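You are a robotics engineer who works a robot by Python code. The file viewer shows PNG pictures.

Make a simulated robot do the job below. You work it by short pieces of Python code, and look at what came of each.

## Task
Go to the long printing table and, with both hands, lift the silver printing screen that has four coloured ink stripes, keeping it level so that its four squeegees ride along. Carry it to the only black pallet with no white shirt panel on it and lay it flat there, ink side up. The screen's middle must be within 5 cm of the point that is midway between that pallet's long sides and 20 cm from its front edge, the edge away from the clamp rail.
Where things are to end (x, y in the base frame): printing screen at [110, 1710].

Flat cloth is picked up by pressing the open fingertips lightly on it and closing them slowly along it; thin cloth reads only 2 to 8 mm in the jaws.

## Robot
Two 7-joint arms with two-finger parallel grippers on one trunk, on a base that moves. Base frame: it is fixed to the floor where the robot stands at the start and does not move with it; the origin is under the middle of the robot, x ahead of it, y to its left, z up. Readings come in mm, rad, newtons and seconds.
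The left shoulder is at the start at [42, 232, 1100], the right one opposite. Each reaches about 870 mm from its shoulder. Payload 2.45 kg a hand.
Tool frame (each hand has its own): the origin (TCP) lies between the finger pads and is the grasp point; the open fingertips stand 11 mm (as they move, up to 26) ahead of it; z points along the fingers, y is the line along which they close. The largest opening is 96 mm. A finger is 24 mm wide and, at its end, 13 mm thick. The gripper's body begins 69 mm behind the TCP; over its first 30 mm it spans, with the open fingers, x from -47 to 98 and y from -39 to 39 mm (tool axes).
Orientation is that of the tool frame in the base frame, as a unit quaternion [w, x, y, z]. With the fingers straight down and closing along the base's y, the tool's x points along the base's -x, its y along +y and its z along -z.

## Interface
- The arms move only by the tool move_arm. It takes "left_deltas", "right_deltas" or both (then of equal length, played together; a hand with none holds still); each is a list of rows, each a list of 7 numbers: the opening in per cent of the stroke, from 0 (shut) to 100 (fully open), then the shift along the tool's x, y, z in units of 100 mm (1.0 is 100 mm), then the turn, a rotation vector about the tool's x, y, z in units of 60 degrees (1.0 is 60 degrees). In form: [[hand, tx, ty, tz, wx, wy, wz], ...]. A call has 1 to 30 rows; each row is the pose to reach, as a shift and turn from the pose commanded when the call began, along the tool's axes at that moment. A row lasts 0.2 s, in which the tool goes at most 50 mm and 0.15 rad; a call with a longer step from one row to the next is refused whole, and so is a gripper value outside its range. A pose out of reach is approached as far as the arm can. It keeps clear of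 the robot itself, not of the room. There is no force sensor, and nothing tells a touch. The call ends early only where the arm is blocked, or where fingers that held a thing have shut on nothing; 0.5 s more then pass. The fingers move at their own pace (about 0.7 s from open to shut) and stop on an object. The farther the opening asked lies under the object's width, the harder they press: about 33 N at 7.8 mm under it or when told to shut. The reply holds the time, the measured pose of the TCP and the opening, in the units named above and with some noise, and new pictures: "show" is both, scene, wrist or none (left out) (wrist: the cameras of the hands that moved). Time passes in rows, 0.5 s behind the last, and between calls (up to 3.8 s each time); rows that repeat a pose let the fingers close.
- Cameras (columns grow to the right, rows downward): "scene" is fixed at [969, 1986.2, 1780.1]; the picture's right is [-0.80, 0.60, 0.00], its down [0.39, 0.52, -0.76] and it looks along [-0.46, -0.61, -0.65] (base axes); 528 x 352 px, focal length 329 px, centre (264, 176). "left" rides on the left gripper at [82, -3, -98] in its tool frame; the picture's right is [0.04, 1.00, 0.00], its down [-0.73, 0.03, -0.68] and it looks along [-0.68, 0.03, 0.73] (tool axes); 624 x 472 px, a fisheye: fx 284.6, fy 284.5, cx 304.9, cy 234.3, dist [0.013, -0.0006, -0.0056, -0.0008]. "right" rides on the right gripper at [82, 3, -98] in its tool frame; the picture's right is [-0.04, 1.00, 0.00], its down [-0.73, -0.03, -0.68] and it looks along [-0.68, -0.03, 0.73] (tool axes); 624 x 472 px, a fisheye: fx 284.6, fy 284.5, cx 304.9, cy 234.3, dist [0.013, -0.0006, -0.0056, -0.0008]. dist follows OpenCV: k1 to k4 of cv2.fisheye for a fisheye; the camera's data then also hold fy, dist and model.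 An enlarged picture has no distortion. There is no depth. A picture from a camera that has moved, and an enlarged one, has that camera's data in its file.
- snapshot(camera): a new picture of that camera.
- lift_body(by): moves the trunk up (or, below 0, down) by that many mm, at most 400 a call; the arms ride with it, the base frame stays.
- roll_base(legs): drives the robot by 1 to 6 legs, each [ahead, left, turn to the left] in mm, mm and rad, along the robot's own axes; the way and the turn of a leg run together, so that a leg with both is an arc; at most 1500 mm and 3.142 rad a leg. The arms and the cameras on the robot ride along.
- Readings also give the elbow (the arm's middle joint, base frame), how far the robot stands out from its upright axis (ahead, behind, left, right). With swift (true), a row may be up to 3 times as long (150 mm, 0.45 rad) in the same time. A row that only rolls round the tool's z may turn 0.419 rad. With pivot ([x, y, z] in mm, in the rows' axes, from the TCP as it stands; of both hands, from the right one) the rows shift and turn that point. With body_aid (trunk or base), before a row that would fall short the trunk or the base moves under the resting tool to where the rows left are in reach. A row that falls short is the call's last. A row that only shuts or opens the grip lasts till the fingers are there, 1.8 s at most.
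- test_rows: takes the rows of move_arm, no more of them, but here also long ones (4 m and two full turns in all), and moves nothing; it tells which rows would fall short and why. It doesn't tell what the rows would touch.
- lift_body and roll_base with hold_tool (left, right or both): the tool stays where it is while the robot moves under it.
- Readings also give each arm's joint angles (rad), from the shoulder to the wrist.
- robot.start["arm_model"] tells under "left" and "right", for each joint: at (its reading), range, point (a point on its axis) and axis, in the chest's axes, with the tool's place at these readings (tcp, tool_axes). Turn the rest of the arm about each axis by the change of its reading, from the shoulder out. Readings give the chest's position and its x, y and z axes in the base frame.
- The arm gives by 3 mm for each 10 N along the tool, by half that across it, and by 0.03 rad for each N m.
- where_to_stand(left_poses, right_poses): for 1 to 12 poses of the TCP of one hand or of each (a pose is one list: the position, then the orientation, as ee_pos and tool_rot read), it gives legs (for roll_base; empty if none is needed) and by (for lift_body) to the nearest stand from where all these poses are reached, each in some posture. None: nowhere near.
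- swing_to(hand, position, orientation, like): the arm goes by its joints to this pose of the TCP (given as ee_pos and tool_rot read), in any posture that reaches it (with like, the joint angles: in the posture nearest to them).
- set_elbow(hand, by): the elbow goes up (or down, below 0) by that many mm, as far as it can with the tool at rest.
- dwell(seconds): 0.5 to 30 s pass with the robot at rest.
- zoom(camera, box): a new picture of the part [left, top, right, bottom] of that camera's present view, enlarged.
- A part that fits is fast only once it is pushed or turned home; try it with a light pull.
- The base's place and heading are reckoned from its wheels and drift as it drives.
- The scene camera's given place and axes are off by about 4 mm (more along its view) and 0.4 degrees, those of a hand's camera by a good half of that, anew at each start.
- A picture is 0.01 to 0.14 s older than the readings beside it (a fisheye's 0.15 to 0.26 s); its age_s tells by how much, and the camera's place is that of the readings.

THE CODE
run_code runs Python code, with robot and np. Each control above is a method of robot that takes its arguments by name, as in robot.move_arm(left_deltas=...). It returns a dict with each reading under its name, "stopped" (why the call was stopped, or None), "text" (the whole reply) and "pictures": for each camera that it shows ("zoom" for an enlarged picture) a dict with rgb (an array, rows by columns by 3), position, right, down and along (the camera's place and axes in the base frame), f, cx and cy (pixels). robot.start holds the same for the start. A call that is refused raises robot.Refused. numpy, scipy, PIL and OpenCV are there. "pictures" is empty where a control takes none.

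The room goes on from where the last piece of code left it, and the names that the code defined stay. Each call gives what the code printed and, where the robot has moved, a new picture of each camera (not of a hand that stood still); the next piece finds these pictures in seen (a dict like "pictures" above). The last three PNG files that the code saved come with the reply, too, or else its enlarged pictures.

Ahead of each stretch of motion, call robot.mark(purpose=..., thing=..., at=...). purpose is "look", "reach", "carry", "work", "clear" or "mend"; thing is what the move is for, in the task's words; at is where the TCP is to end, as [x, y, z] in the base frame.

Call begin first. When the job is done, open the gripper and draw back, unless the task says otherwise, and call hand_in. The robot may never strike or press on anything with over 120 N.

Request:
begin()

```text
The code runs in /workdir/runs/start0.
t: 0.0
left_ee_pos: [360.8, 327.5, 939.3]
left_tool_rot: [0.0, -0.001, 1.0, 0.0]
left_finger_gap: 96.4
left_joint angles: [0.906, 1.162, -0.501, 2.279, 1.569, -2.011, 0.962]
left_elbow: [167.2, 541.0, 1015.6]
right_ee_pos: [314.1, -8.8, 959.5]
right_tool_rot: [-0.001, 0.0, 1.0, -0.001]
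right_finger_gap: 96.1
right_joint angles: [1.571, 0.304, -1.251, 2.201, -1.482, 1.862, -1.246]
right_elbow: [379.6, -306.6, 1077.9]
trunk travel left (down, up): [-269.0, 297.0]
robot x, y, heading: [-1.8, 0.9, 0.001]
stands out: [443.0, 276.0, 624.0, 377.0]
chest position: [27.1, 1.5, 1101.4]
chest axes: [[0.9941, -0.0002, -0.1082], [0.0, 1.0, -0.0021], [0.1082, 0.0021, 0.9941]]
at 0 s; pictures: scene, right, left
```

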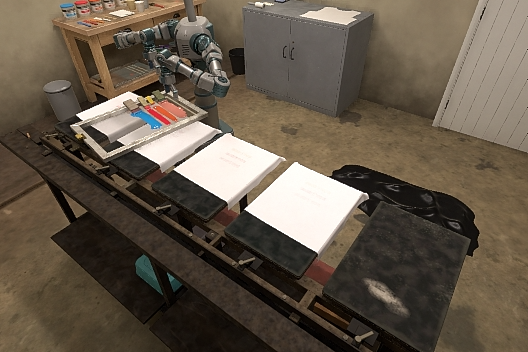

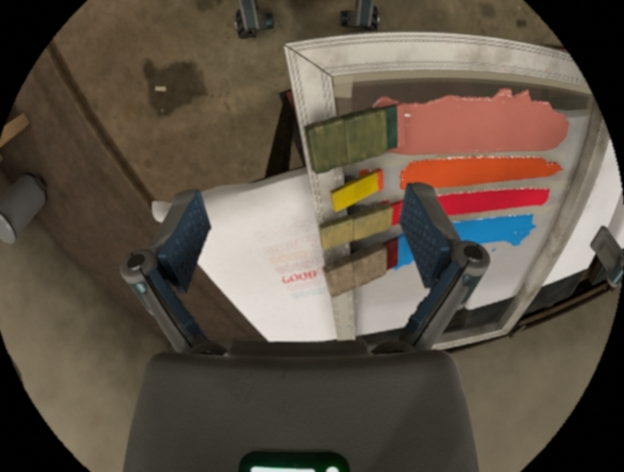

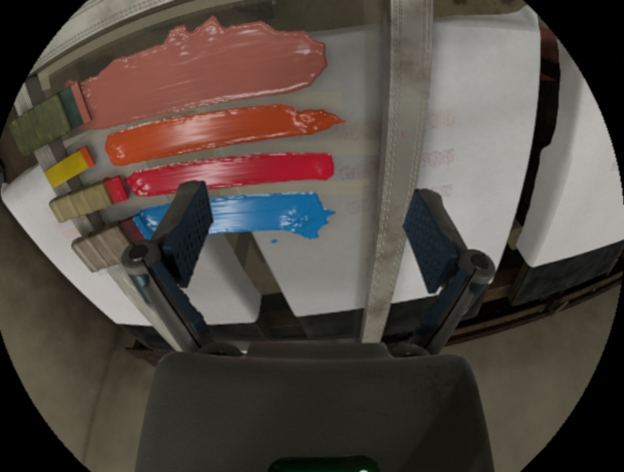

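```python
import json
print({k:v for k,v in robot.start.items() if k not in('pictures','text')})
for k,p in robot.start['pictures'].items():
    print(k,{a:b for a,b in p.items() if a!='rgb'})
z1=robot.zoom(camera='scene',box=[50,70,230,190])
z2=robot.zoom(camera='scene',box=[300,180,528,352])
z3=robot.zoom(camera='scene',box=[90,0,300,140])
print({a:b for a,b in z1['pictures']['zoom'].items() if a!='rgb'}, z1['pictures']['zoom']['rgb'].shape)
```

```text
{'stopped': None, 't': 0.0, 'left_ee_pos': [360.8, 327.5, 939.3], 'left_tool_rot': [0.0, -0.001, 1.0, 0.0], 'left_finger_gap': 96.4, 'left_joint angles': [0.906, 1.162, -0.501, 2.279, 1.569, -2.011, 0.962], 'left_elbow': [167.2, 541.0, 1015.6], 'right_ee_pos': [314.1, -8.8, 959.5], 'right_tool_rot': [-0.001, 0.0, 1.0, -0.001], 'right_finger_gap': 96.1, 'right_joint angles': [1.571, 0.304, -1.251, 2.201, -1.482, 1.862, -1.246], 'right_elbow': [379.6, -306.6, 1077.9], 'trunk travel left (down, up)': [-269.0, 297.0], 'robot x, y, heading': [-1.8, 0.9, 0.001], 'stands out': [443.0, 276.0, 624.0, 377.0], 'chest position': [27.1, 1.5, 1101.4], 'chest axes': [[0.9941, -0.0002, -0.1082], [0.0, 1.0, -0.0021], [0.1082, 0.0021, 0.9941]], 'arm_model': {'left': {'at': [0.90652, 1.16169, -0.50073, 2.27975, 1.5687, -2.01044, 0.96098], 'range': [[-1.15192, 2.96706], [-0.40143, 2.56563], [-2.56563, 2.56563], [0.03491, 2.51327], [-2.86234, 2.86234], [-2.00713, 2.00713], [-3.00197, 3.00197]], 'point': [[15.7, 159.1, 1.2], [15.7, 230.1, 1.4], [48.0, 324.6, -23.5], [150.4, 539.3, -68.9], [222.6, 481.4, -17.7], [323.5, 321.3, 85.3], [329.6, 321.5, 30.7]], 'axis': [[0.0002, -1.0, -0.0021], [0.6135, -0.0015, 0.7897], [-0.3139, -0.918, 0.2422], [0.341, -0.3471, -0.8736], [-0.4682, 0.7432, -0.478], [-0.8145, -0.5727, -0.0928], [-0.1109, -0.0033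, 0.9938]], 'slides': [False, False, False, False, False, False, False], 'tcp': [346.4, 322.0, -120.0], 'tool_axes': [[-0.9938, 0.0001, -0.1109], [-0.0003, 1.0, 0.0033], [0.1109, 0.0033, -0.9938]]}, 'right': {'at': [1.57167, 0.30299, -1.25088, 2.20138, -1.48248, 1.86227, -1.24634], 'range': [[-1.15192, 2.96706], [-0.40143, 2.56563], [-2.56563, 2.56563], [0.03491, 2.51327], [-2.86234, 2.86234], [-2.00713, 2.00713], [-3.00197, 3.00197]], 'point': [[15.8, -163.7, 0.6], [15.8, -234.7, 0.4], [114.0, -265.4, 0.8], [351.9, -309.5, 11.4], [346.4, -208.6, 43.0], [274.2, -13.2, 97.8], [280.3, -13.0, 43.1]], 'axis': [[0.0002, -1.0, -0.0021], [0.0046, 0.0021, -1.0], [0.9545, -0.2982, 0.0038], [-0.0982, -0.3021, 0.9482], [-0.3353, 0.9071, 0.2543], [-0.942, -0.3185, -0.106], [0.1109, 0.0029, -0.9938]], 'slides': [False, False, False, False, False, False, False], 'tcp': [297.1, -12.6, -107.6], 'tool_axes': [[-0.9938, 0.0003, -0.1109], [0.0, 1.0, 0.0029], [0.1109, 0.0029, -0.9938]]}}}
scene {'position': array([ 969. , 1986.2, 1780.1]), 'right': array([-0.7989,  0.6015,  0.    ]), 'down': array([ 0.3901,  0.5181, -0.7612]), 'along': array([-0.4578, -0.6081, -0.6485]), 'f': 328.7, 'cx': 264.0, 'cy': 176.0, 'age_s': 0.072}
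right {'position': array([ 231.4,   -5.9, 1057.4]), 'right': array([ 0.0386,  0.9993, -0.0016]), 'down': array([ 0.7344, -0.0272,  0.6781]), 'along': array([ 0.6776, -0.0273, -0.735 ]), 'f': 284.6, 'cx': 304.9, 'cy': 234.3, 'fy': 284.5, 'dist': array([ 0.013 , -0.0006, -0.0056, -0.0008]), 'model': 'fisheye', 'age_s': 0.218}
left {'position': array([ 278.7,  323.8, 1038. ]), 'right': array([-0.0395,  0.9992, -0.0013]), 'down': array([0.7353, 0.0299, 0.6771]), 'along': array([ 0.6766,  0.0258, -0.7359]), 'f': 284.6, 'cx': 304.9, 'cy': 234.3, 'fy': 284.5, 'dist': array([ 0.013 , -0.0006, -0.0056, -0.0008]), 'model': 'fisheye', 'age_s': 0.226}
{'position': array([ 969. , 1986.2, 1780.1]), 'right': array([-0.7989,  0.6015,  0.    ]), 'down': array([ 0.3901,  0.5181, -0.7612]), 'along': array([-0.4578, -0.6081, -0.6485]), 'f': 964.1, 'cx': 627.7, 'cy': 310.9, 'age_s': 0.072} (352, 528, 3)
at 0 s; pictures: 002_zoom.png, 003_zoom.png, 004_zoom.png
```

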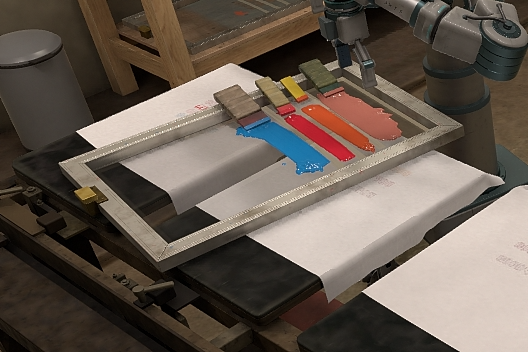

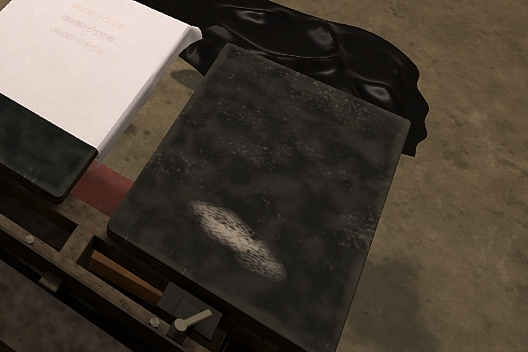

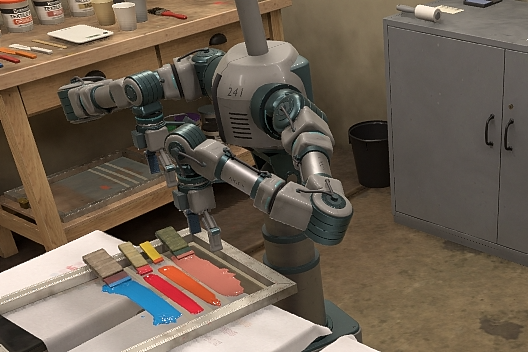

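```python
from PIL import Image
import cv2
def save(p,name,scale=1):
    im=Image.fromarray(p['rgb'].astype(np.uint8))
    if scale!=1: im=im.resize((int(im.width*scale),int(im.height*scale)),Image.LANCZOS)
    im.save(name)
def ray(p,u,v):
    if p.get('model')=='fisheye':
        K=np.array([[p['f'],0,p['cx']],[0,p['fy'],p['cy']],[0,0,1]])
        xd=(u-p['cx'])/p['f']; yd=(v-p['cy'])/p['fy']
        td=np.hypot(xd,yd); t=td; k=p['dist']
        for i in range(30):
            t=td/(1+k[0]*t**2+k[1]*t**4+k[2]*t**6+k[3]*t**8)
        d=np.array([np.sin(t)*xd/max(td,1e-9),np.sin(t)*yd/max(td,1e-9),np.cos(t)])
    else:
        d=np.array([(u-p['cx'])/p['f'],(v-p['cy'])/p['f'],1])
    r=d[0]*np.array(p['right'])+d[1]*np.array(p['down'])+d[2]*np.array(p['along'])
    return np.array(p['position'],float),r/np.linalg.norm(r)
def atz(p,u,v,z):
    o,r=ray(p,u,v); return o+r*(z-o[2])/r[2]
def tri(*obs):
    A=np.zeros((3,3));b=np.zeros(3);R=[]
    for p,u,v in obs:
        o,r=ray(p,u,v);M=np.eye(3)-np.outer(r,r);A+=M;b+=M@o;R.append((M,o))
    x=np.linalg.solve(A,b)
    return x.round(1),[round(float(np.linalg.norm(M@(x-o))),1) for M,o in R]
def proj(p,X):
    d=np.array(X,float)-p['position']; c=np.array([d@p['right'],d@p['down'],d@p['along']])
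    if p.get('model')=='fisheye':
        r=np.hypot(c[0],c[1]);t=np.arctan2(r,c[2]);k=p['dist']
        td=t*(1+k[0]*t**2+k[1]*t**4+k[2]*t**6+k[3]*t**8)
        return np.array([p['cx']+p['f']*td*c[0]/r,p['cy']+p['fy']*td*c[1]/r])
    return np.array([p['cx']+p['f']*c[0]/c[2],p['cy']+p['f']*c[1]/c[2]])
S0=robot.start['pictures']
save(S0['right'],'r.png',2);save(S0['left'],'l.png',2);save(z1['pictures']['zoom'],'z.png',2.5)
```

```text
at 0 s; pictures: r.png, l.png, z.png
```

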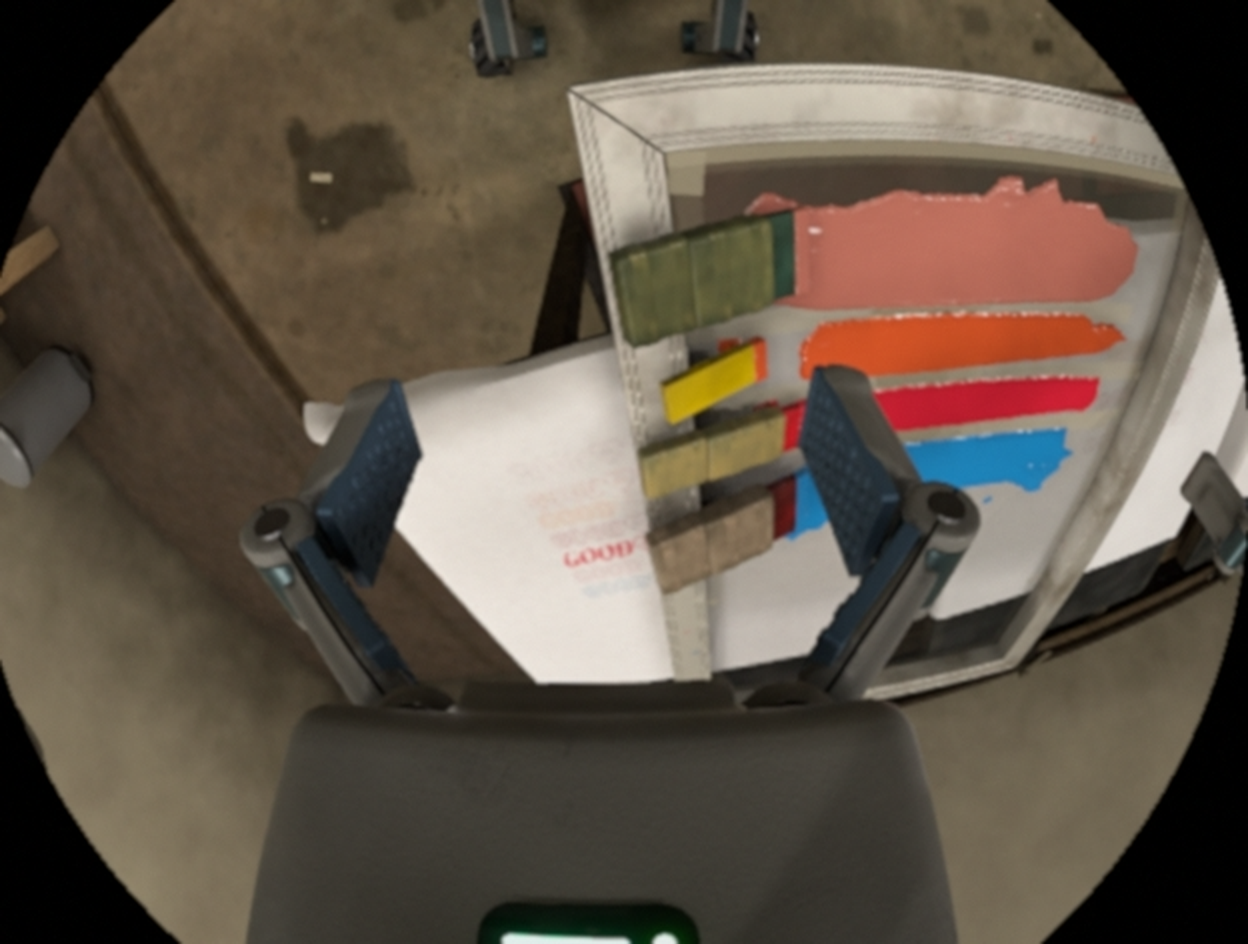

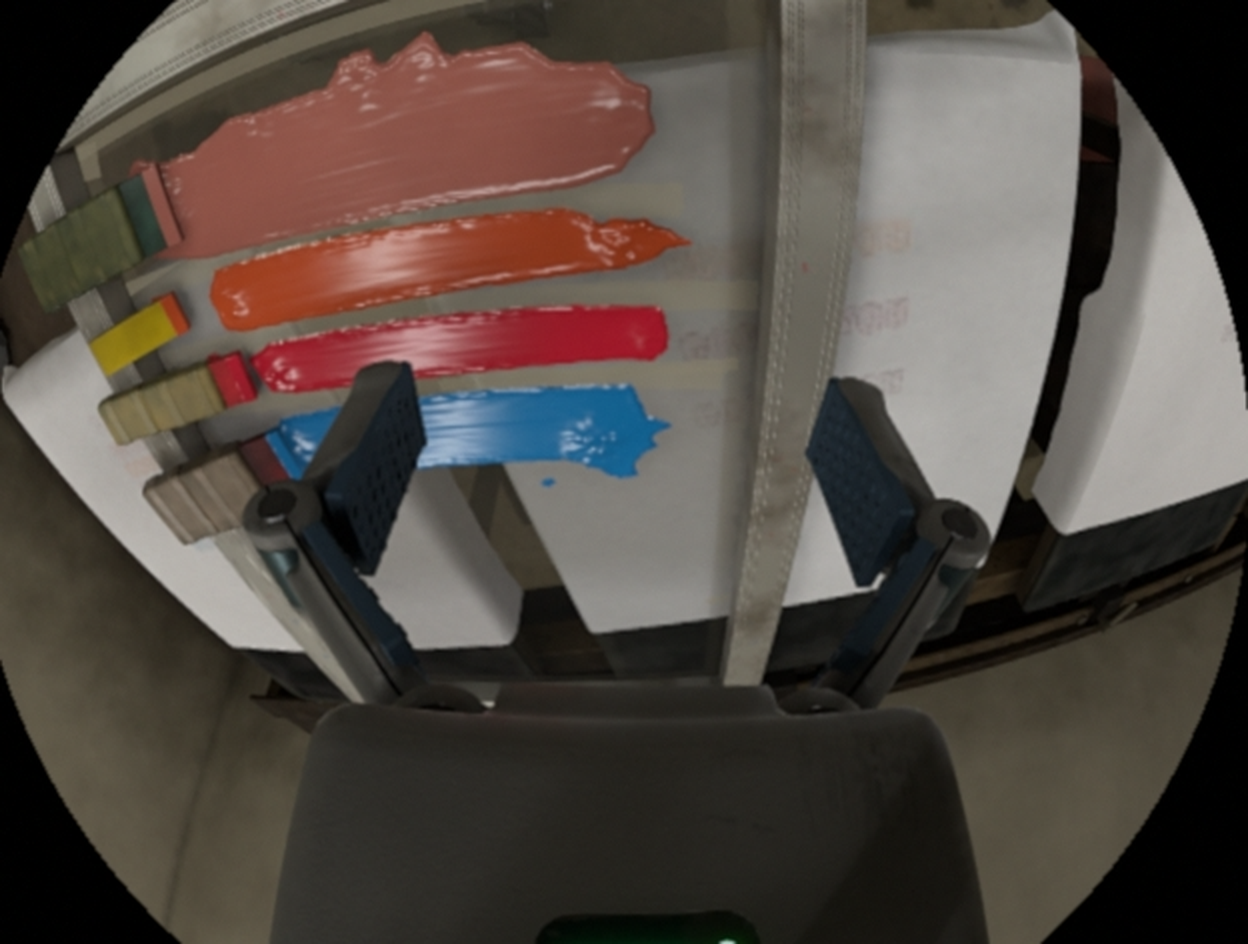

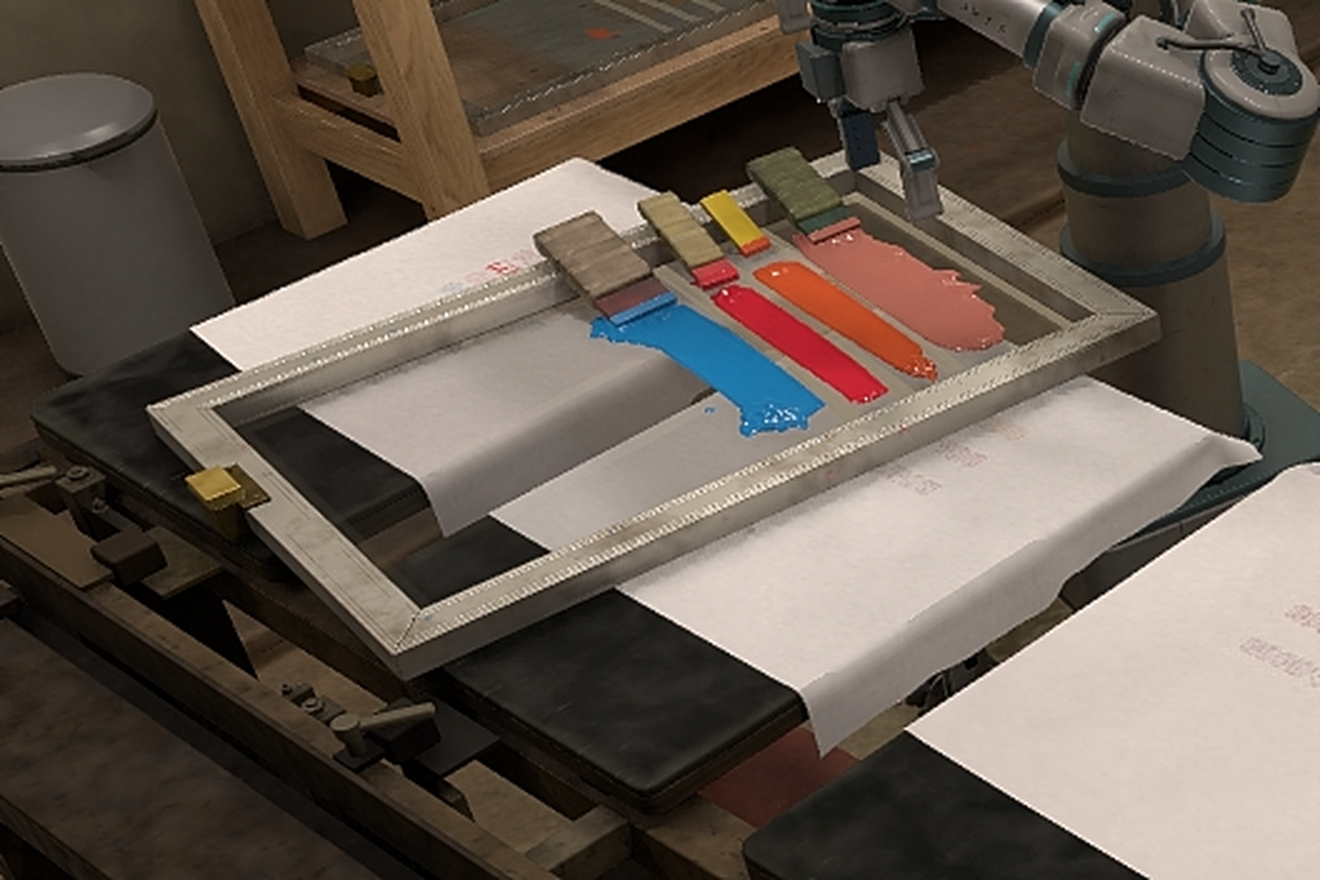

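```python
Z1=z1['pictures']['zoom'];R0=S0['right'];L0=S0['left'];SC=S0['scene']
def o(p,u,v,s): return (p,(u+.5)/s-.5,(v+.5)/s-.5)
print('near right inner',tri(o(Z1,853,170,2.5),o(R0,665,152,2)))
print('far left outer',tri(o(Z1,396,655,2.5),o(R0,1018,667,2)))
print('far left inner',tri(o(Z1,421,609,2.5),o(R0,1005,657,2)))
print('blue dot',tri(o(Z1,710,410,2.5),o(R0,987,499,2),o(L0,548,482,2)), tri(o(R0,987,499,2),o(L0,548,482,2)))
print('orange tip',tri(o(R0,1125,337,2),o(L0,691,241,2)))
print('pink tip',tri(o(R0,1055,179,2),o(L0,426,32,2),o(Z1,980,287,2.5)), tri(o(R0,1055,179,2),o(L0,426,32,2)))
print('yellow top corner',tri(o(R0,662,387,2),o(L0,89,344,2),o(Z1,724,191,2.5)))
print('green top corner',tri(o(R0,631,346,2),o(L0,48,311,2),o(Z1,747,162,2.5)))
print('brown top corner',tri(o(R0,664,594,2),o(L0,184,544,2),o(Z1,534,234,2.5)))
for z in (820,830,840,850):
    print(z)
    for n,(u,v) in dict(farL=(396,655),farR=(148,407),nearL=(1158,314),nearLin=(1095,314),farLin=(421,609),farRin=(211,406),nearRin=(853,170)).items():
        print('  ',n,atz(*o(Z1,u,v,2.5),z).round())
    print('   R nearR',atz(*o(R0,569,90,2),z).round(),atz(*o(R0,665,152,2),z).round())
    print('   L left bar',[atz(*o(L0,u,v,2),z).round() for u,v in [(782,20),(866,20),(724,680),(762,680)]])
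```

```text
near right inner (array([283.1,  15.1, 799.1]), [1.7, 1.7])
far left outer (array([828.5, 497.4, 803.8]), [2.5, 2.5])
far left inner (array([797.6, 455.1, 801.7]), [0.1, 0.1])
blue dot (array([532. , 292.6, 779.1]), [1.4, 0.8, 2.1]) (array([532.8, 293.5, 777.5]), [1.3, 1.3])
orange tip (array([371.4, 365.5, 776.4]), [1.3, 1.3])
pink tip (array([273.6, 244. , 780. ]), [0.3, 3.6, 3.7]) (array([272. , 245.3, 778.5]), [1.6, 1.6])
yellow top corner (array([398.9,  13.4, 812.8]), [1.0, 2.2, 1.7])
green top corner (array([367.9,  -2.6, 823.4]), [0.9, 3.1, 2.9])
brown top corner (array([563.6,  18.5, 826.4]), [1.4, 1.6, 0.3])
820
   farL [830. 526. 820.]
   farR [885. 102. 820.]
   nearL [211. 436. 820.]
   nearLin [251. 406. 820.]
   farLin [801. 484. 820.]
   farRin [847. 129. 820.]
   nearRin [299.  56. 820.]
   R nearR [250. -23. 820.] [277.  14. 820.]
   L left bar [array([263., 383., 820.]), array([256., 415., 820.]), array([723., 439., 820.]), array([726., 475., 820.])]
830
   farL [831. 541. 830.]
   farR [886. 122. 830.]
   nearL [219. 452. 830.]
   nearLin [258. 422. 830.]
   farLin [802. 500. 830.]
   farRin [848. 148. 830.]
   nearRin [306.  76. 830.]
   R nearR [249. -22. 830.] [276.  13. 830.]
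   L left bar [array([264., 380., 830.]), array([257., 411., 830.]), array([702., 434., 830.]), array([705., 468., 830.])]
840
   farL [832. 556. 840.]
   farR [887. 141. 840.]
   nearL [227. 468. 840.]
   nearLin [266. 439. 840.]
   farLin [804. 515. 840.]
   farRin [849. 168. 840.]
   nearRin [313.  96. 840.]
   R nearR [249. -22. 840.] [274.  12. 840.]
   L left bar [array([264., 378., 840.]), array([258., 406., 840.]), array([682., 429., 840.]), array([685., 461., 840.])]
850
   farL [834. 571. 850.]
   farR [888. 161. 850.]
   nearL [235. 484. 850.]
   nearLin [273. 455. 850.]
   farLin [806. 531. 850.]
   farRin [851. 187. 850.]
   nearRin [320. 116. 850.]
   R nearR [248. -21. 850.] [272.  11. 850.]
   L left bar [array([265., 375., 850.]), array([259., 402., 850.]), array([662., 424., 850.]), array([664., 454., 850.])]
at 0 s; pictures: none, as the robot has not moved
```

```python
from PIL import ImageDraw
def projN(p,X):
    d=X-p['position']; c=np.stack([d@p['right'],d@p['down'],d@p['along']],-1)
    if p.get('model')=='fisheye':
        r=np.hypot(c[...,0],c[...,1])+1e-9;t=np.arctan2(r,c[...,2]);k=p['dist']
        td=t*(1+k[0]*t**2+k[1]*t**4+k[2]*t**6+k[3]*t**8)
        return p['cx']+p['f']*td*c[...,0]/r,p['cy']+p['fy']*td*c[...,1]/r
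    zz=np.where(c[...,2]>1,c[...,2],1)
    return p['cx']+p['f']*c[...,0]/zz,p['cy']+p['f']*c[...,1]/zz
def ortho(p,z,x0,x1,y0,y1,s,name=None,grid=100,polys=()):
    # image: up = +x, left = +y
    H=int((x1-x0)*s);W=int((y1-y0)*s)
    xs=x1-np.arange(H)/s;ys=y1-np.arange(W)/s
    X=np.stack(list(np.meshgrid(xs,ys,indexing='ij'))+[np.full((H,W),z,float)],-1)
    u,v=projN(p,X)
    im=cv2.remap(p['rgb'].astype(np.uint8),u.astype(np.float32),v.astype(np.float32),cv2.INTER_CUBIC)
    im=Image.fromarray(im);d=ImageDraw.Draw(im,'RGBA')
    for x in range(int(np.ceil(x0/grid)*grid),int(x1),grid):
        d.line([(0,(x1-x)*s),(W,(x1-x)*s)],fill=(0,255,0,70));d.text((2,(x1-x)*s),str(x),fill=(255,255,0,255))
    for y in range(int(np.ceil(y0/grid)*grid),int(y1),grid):
        d.line([((y1-y)*s,0),((y1-y)*s,H)],fill=(0,255,0,70));d.text(((y1-y)*s,2),str(y),fill=(255,255,0,255))
    for P in polys:
        d.line([((y1-q[1])*s,(x1-q[0])*s) for q in list(P)+[P[0]]],fill=(255,0,255,200))
    if name: im.save(name)
    return im
ortho(SC,775,-500,1200,-400,2200,0.5,'a.png')
ortho(R0,801,100,1000,-200,700,1.1,'b.png')
ortho(L0,801,100,1000,-200,700,1.1,'c.png')
```

```text
at 0 s; pictures: a.png, b.png, c.png
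```

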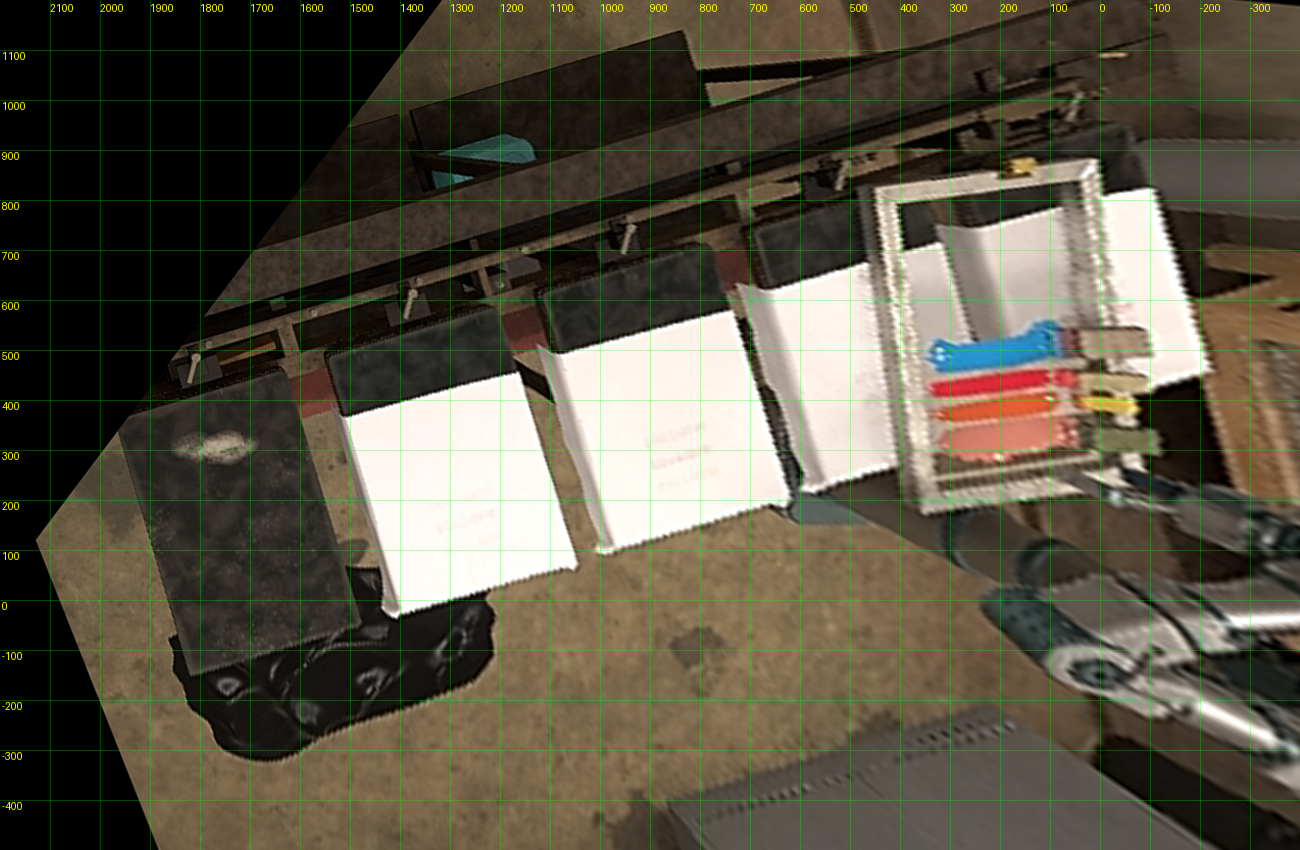

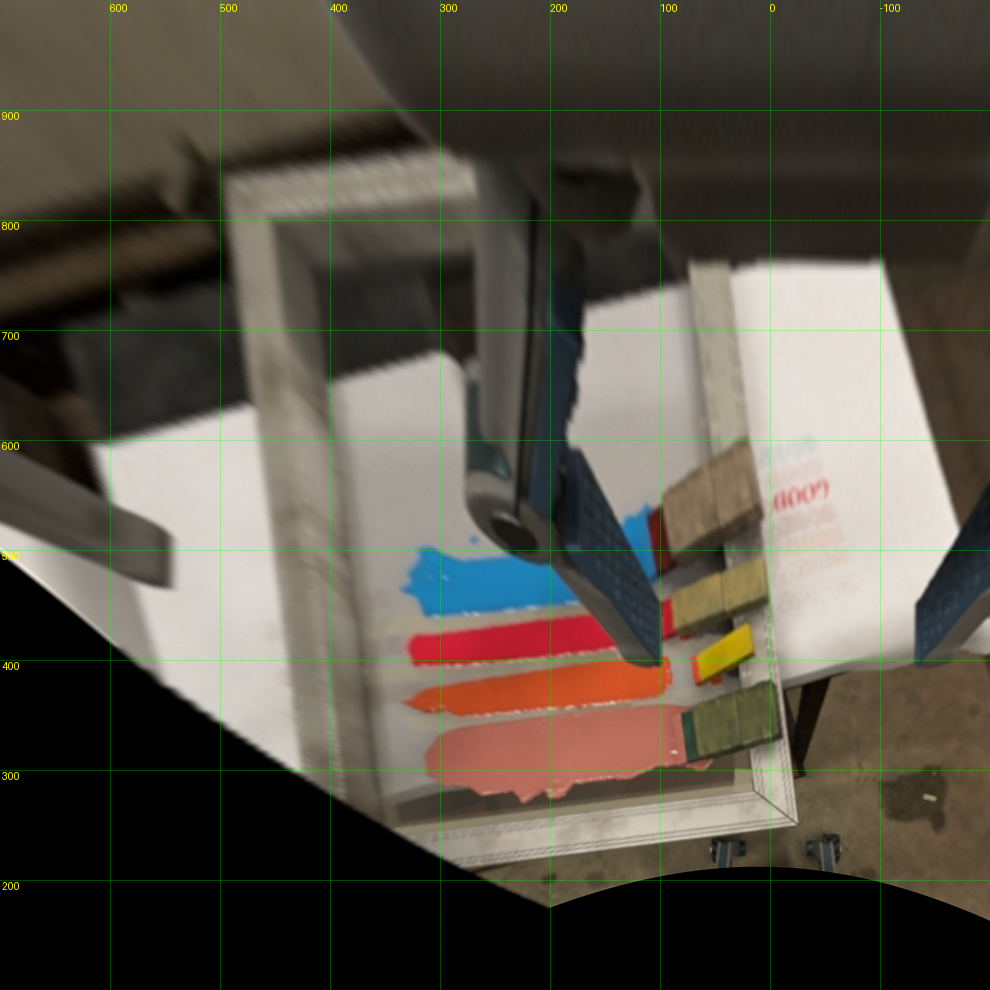

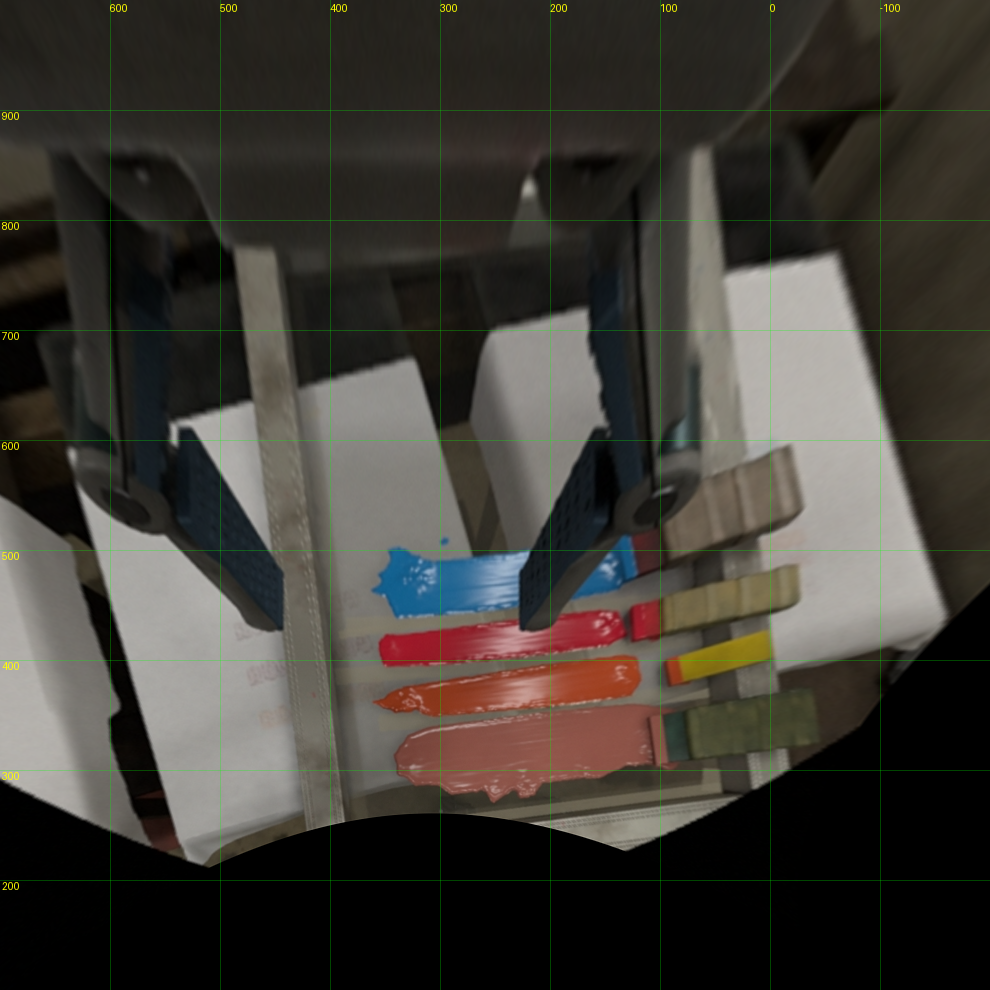

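```python
ortho(SC,0,-1800,800,-1000,2400,0.38,'a.png',grid=200)
for uv in [(255,22),(360,18)]: print(atz(R0,*uv,30))
z4=robot.zoom(camera='scene',box=[55,110,143,169])['pictures']['zoom']
z5=robot.zoom(camera='scene',box=[310,140,500,267])['pictures']['zoom']
save(z4,'b.png',2);
q=dict(z5);q['rgb']=(255*(z5['rgb']/255.)**0.55);save(q,'c.png',2)
```

```text
[ 221.720771   -171.63247734   30.        ]
[219.16160648 174.00990833  30.        ]
at 0 s; pictures: a.png, b.png, c.png
```

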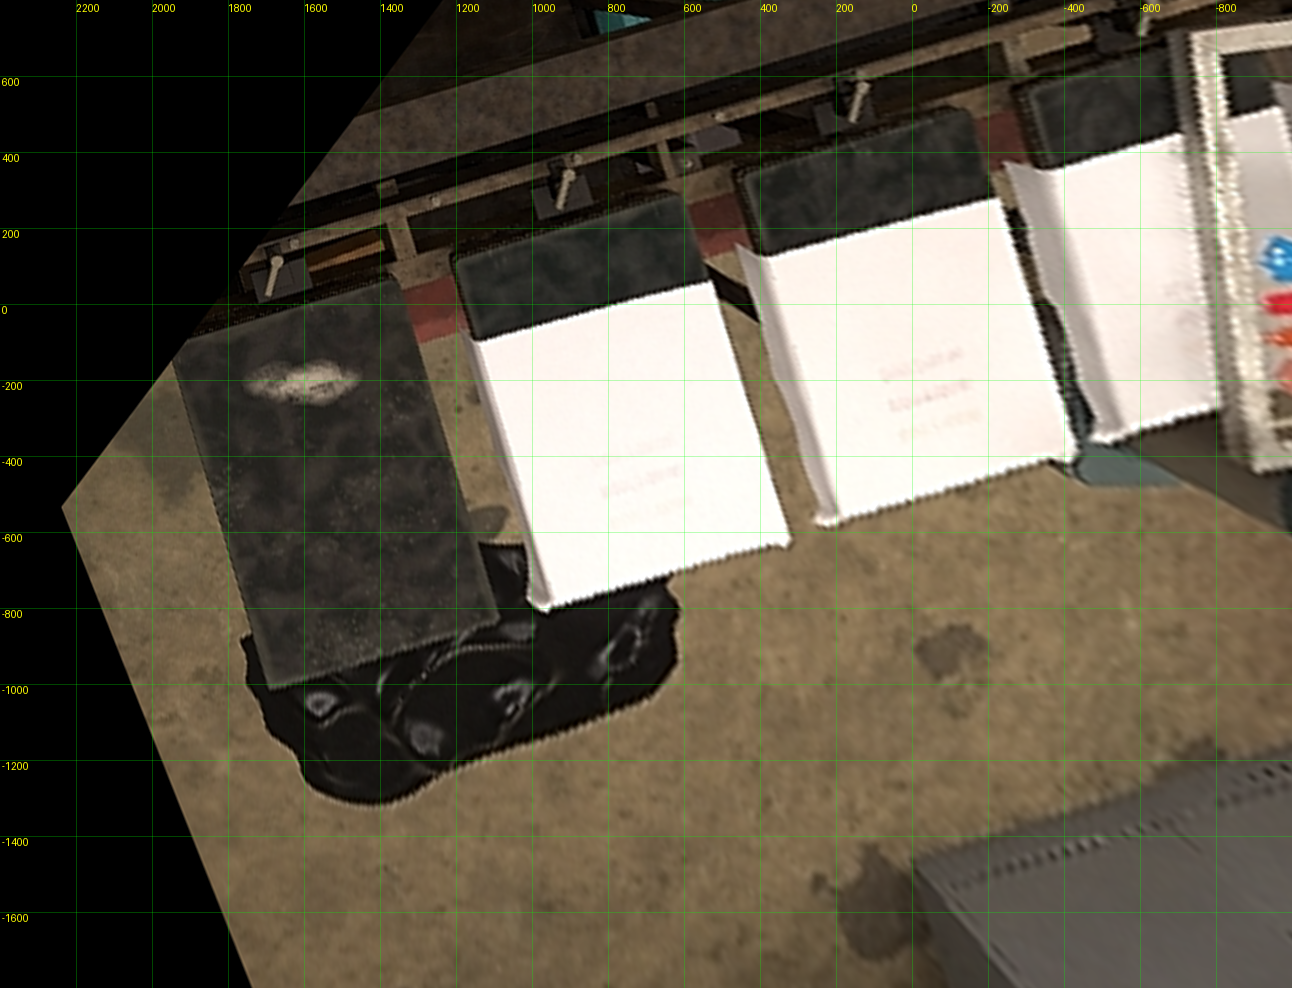

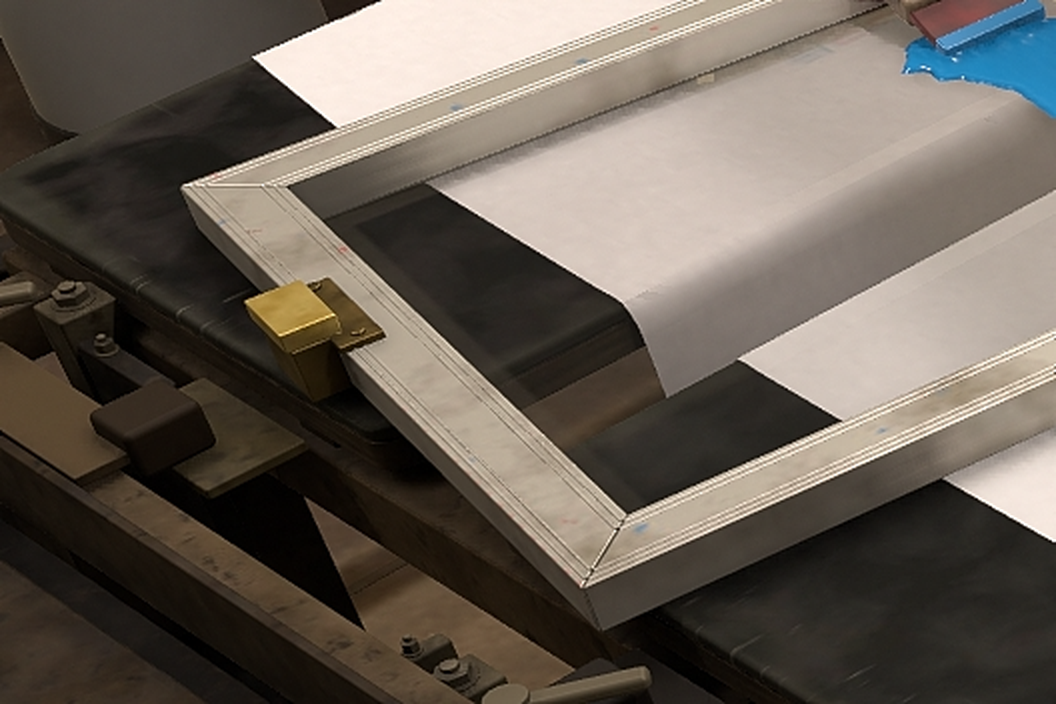

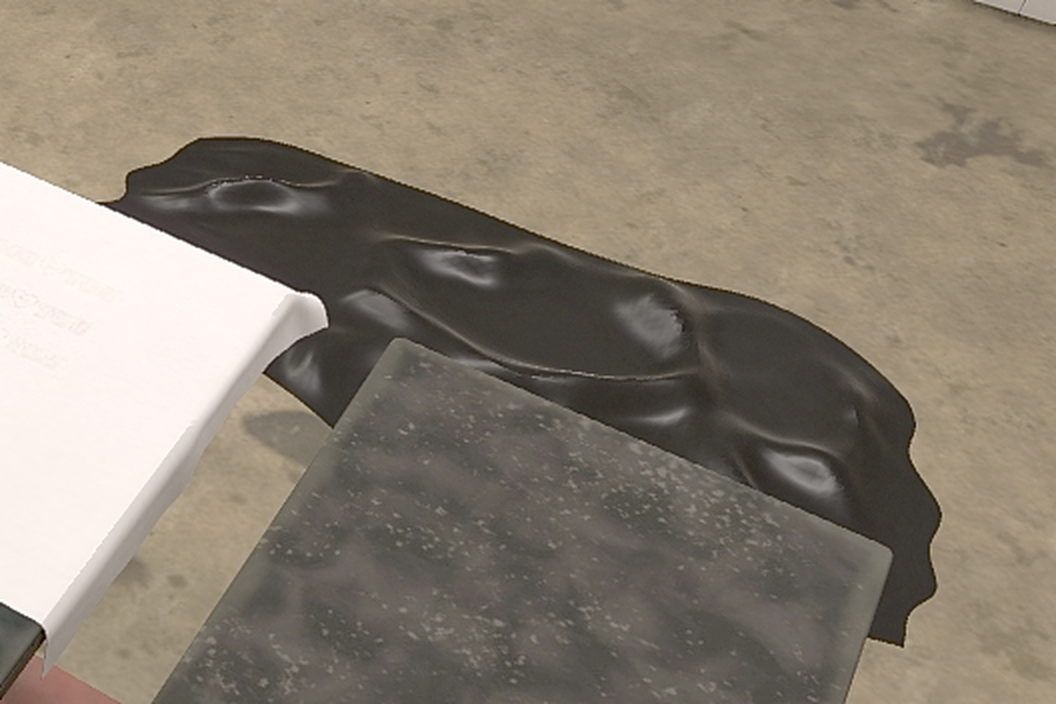

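```python
from scipy.spatial.transform import Rotation as Rot
from scipy.optimize import least_squares
def loc(P,a,b,z):
    c,s=np.cos(P[2]),np.sin(P[2]);return np.array([P[0]+a*c-b*s,P[1]+a*s+b*c,z])
obs=[(o(Z1,396,655,2.5),1,1,0),(o(Z1,148,407,2.5),1,-1,0),(o(Z1,1158,314,2.5),-1,1,0),(o(Z1,1095,314,2.5),-1,1,1),(o(Z1,421,609,2.5),1,1,1),(o(Z1,211,406,2.5),1,-1,1),(o(Z1,853,170,2.5),-1,-1,1),
(o(R0,569,90,2),-1,-1,0),(o(R0,665,152,2),-1,-1,1),(o(R0,1018,667,2),1,1,0),(o(R0,1005,657,2),1,1,1)]
def res(x):
    r=[]
    for (p,u,v),a,b,i in obs:
        X=loc(x,a*(x[3]/2-i*x[5]),b*(x[4]/2-i*x[5]),x[6]);oo,d=ray(p,u,v);e=(X-oo)-d*((X-oo)@d);r+=list(e)
    return r
fit=least_squares(res,[540,237,.138,635,437,36,801]);SP=fit.x;print(SP.round(3),np.degrees(SP[2]),np.abs(fit.fun).max())
# bar height from the far-left corner
top=atz(*o(z4,583,587,2),SP[6])
for h in (20,24,26,28,30):print(h,(proj(z4,top-[0,0,h])+.5)*2-.5)
def Rq(q): return Rot.from_quat([q[1],q[2],q[3],q[0]])
def Rdown(yaw): return Rot.from_euler('z',yaw)*Rq([0,0,1,0])
def rows_to(p0,Ra,p1,Rb,g0,g1,n):
    d=Ra.inv().apply(np.array(p1,float)-np.array(p0,float))/100;w=(Ra.inv()*Rb).as_rotvec()/np.radians(60)
    out=[]
    for i in range(1,n+1):
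        t=i/n;s=t*t*(3-2*t)
        out.append([float(g0+(g1-g0)*s)]+[float(v) for v in d*s]+[float(v) for v in w*s])
    return out
st=robot.start
hb=(SP[4]-SP[5])/2
GL=loc(SP,-50,hb,865);GR=loc(SP,38,-hb,865);print(GL,GR)
Lr=rows_to(st['left_ee_pos'],Rq(st['left_tool_rot']),GL,Rdown(SP[2]),100,75,10)
Rr=rows_to(st['right_ee_pos'],Rq(st['right_tool_rot']),GR,Rdown(SP[2]),100,75,10)
print(robot.test_rows(left_deltas=Lr,right_deltas=Rr)['text'])
print(atz(R0,285,92,0))
```

```text
[5.40102e+02 2.34965e+02 1.35000e-01 6.37583e+02 4.35071e+02 3.56660e+01
 8.01586e+02] 7.739653046830606 4.633642268351053
20 [598.00197702 625.48665527]
24 [601.04135051 633.11344703]
26 [602.55739232 636.91769659]
28 [604.07101195 640.71586807]
30 [605.58221519 644.50797604]
[463.66334861 426.11450727 865.        ] [604.65035451  42.19913226 865.        ]
every row is in reach
[493.70281136 -90.76418313   0.        ]
at 0 s; pictures: scene
```

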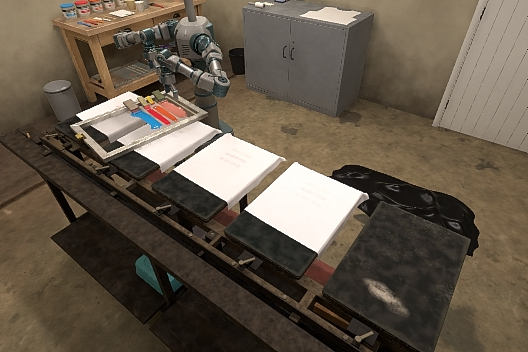

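```python
def gam(p,g=.55):
    q=dict(p);q['rgb']=(255*(p['rgb']/255.)**g);return q
z6=robot.zoom(camera='right',box=[200,0,420,180])['pictures']['zoom']
z7=robot.zoom(camera='left',box=[480,0,620,130])['pictures']['zoom']
z8=robot.zoom(camera='scene',box=[190,170,400,310])['pictures']['zoom']
save(gam(z6),'a.png',2);save(gam(z7),'b.png',2);save(gam(z8),'c.png',2)
```

```text
at 0 s; pictures: a.png, b.png, c.png
```

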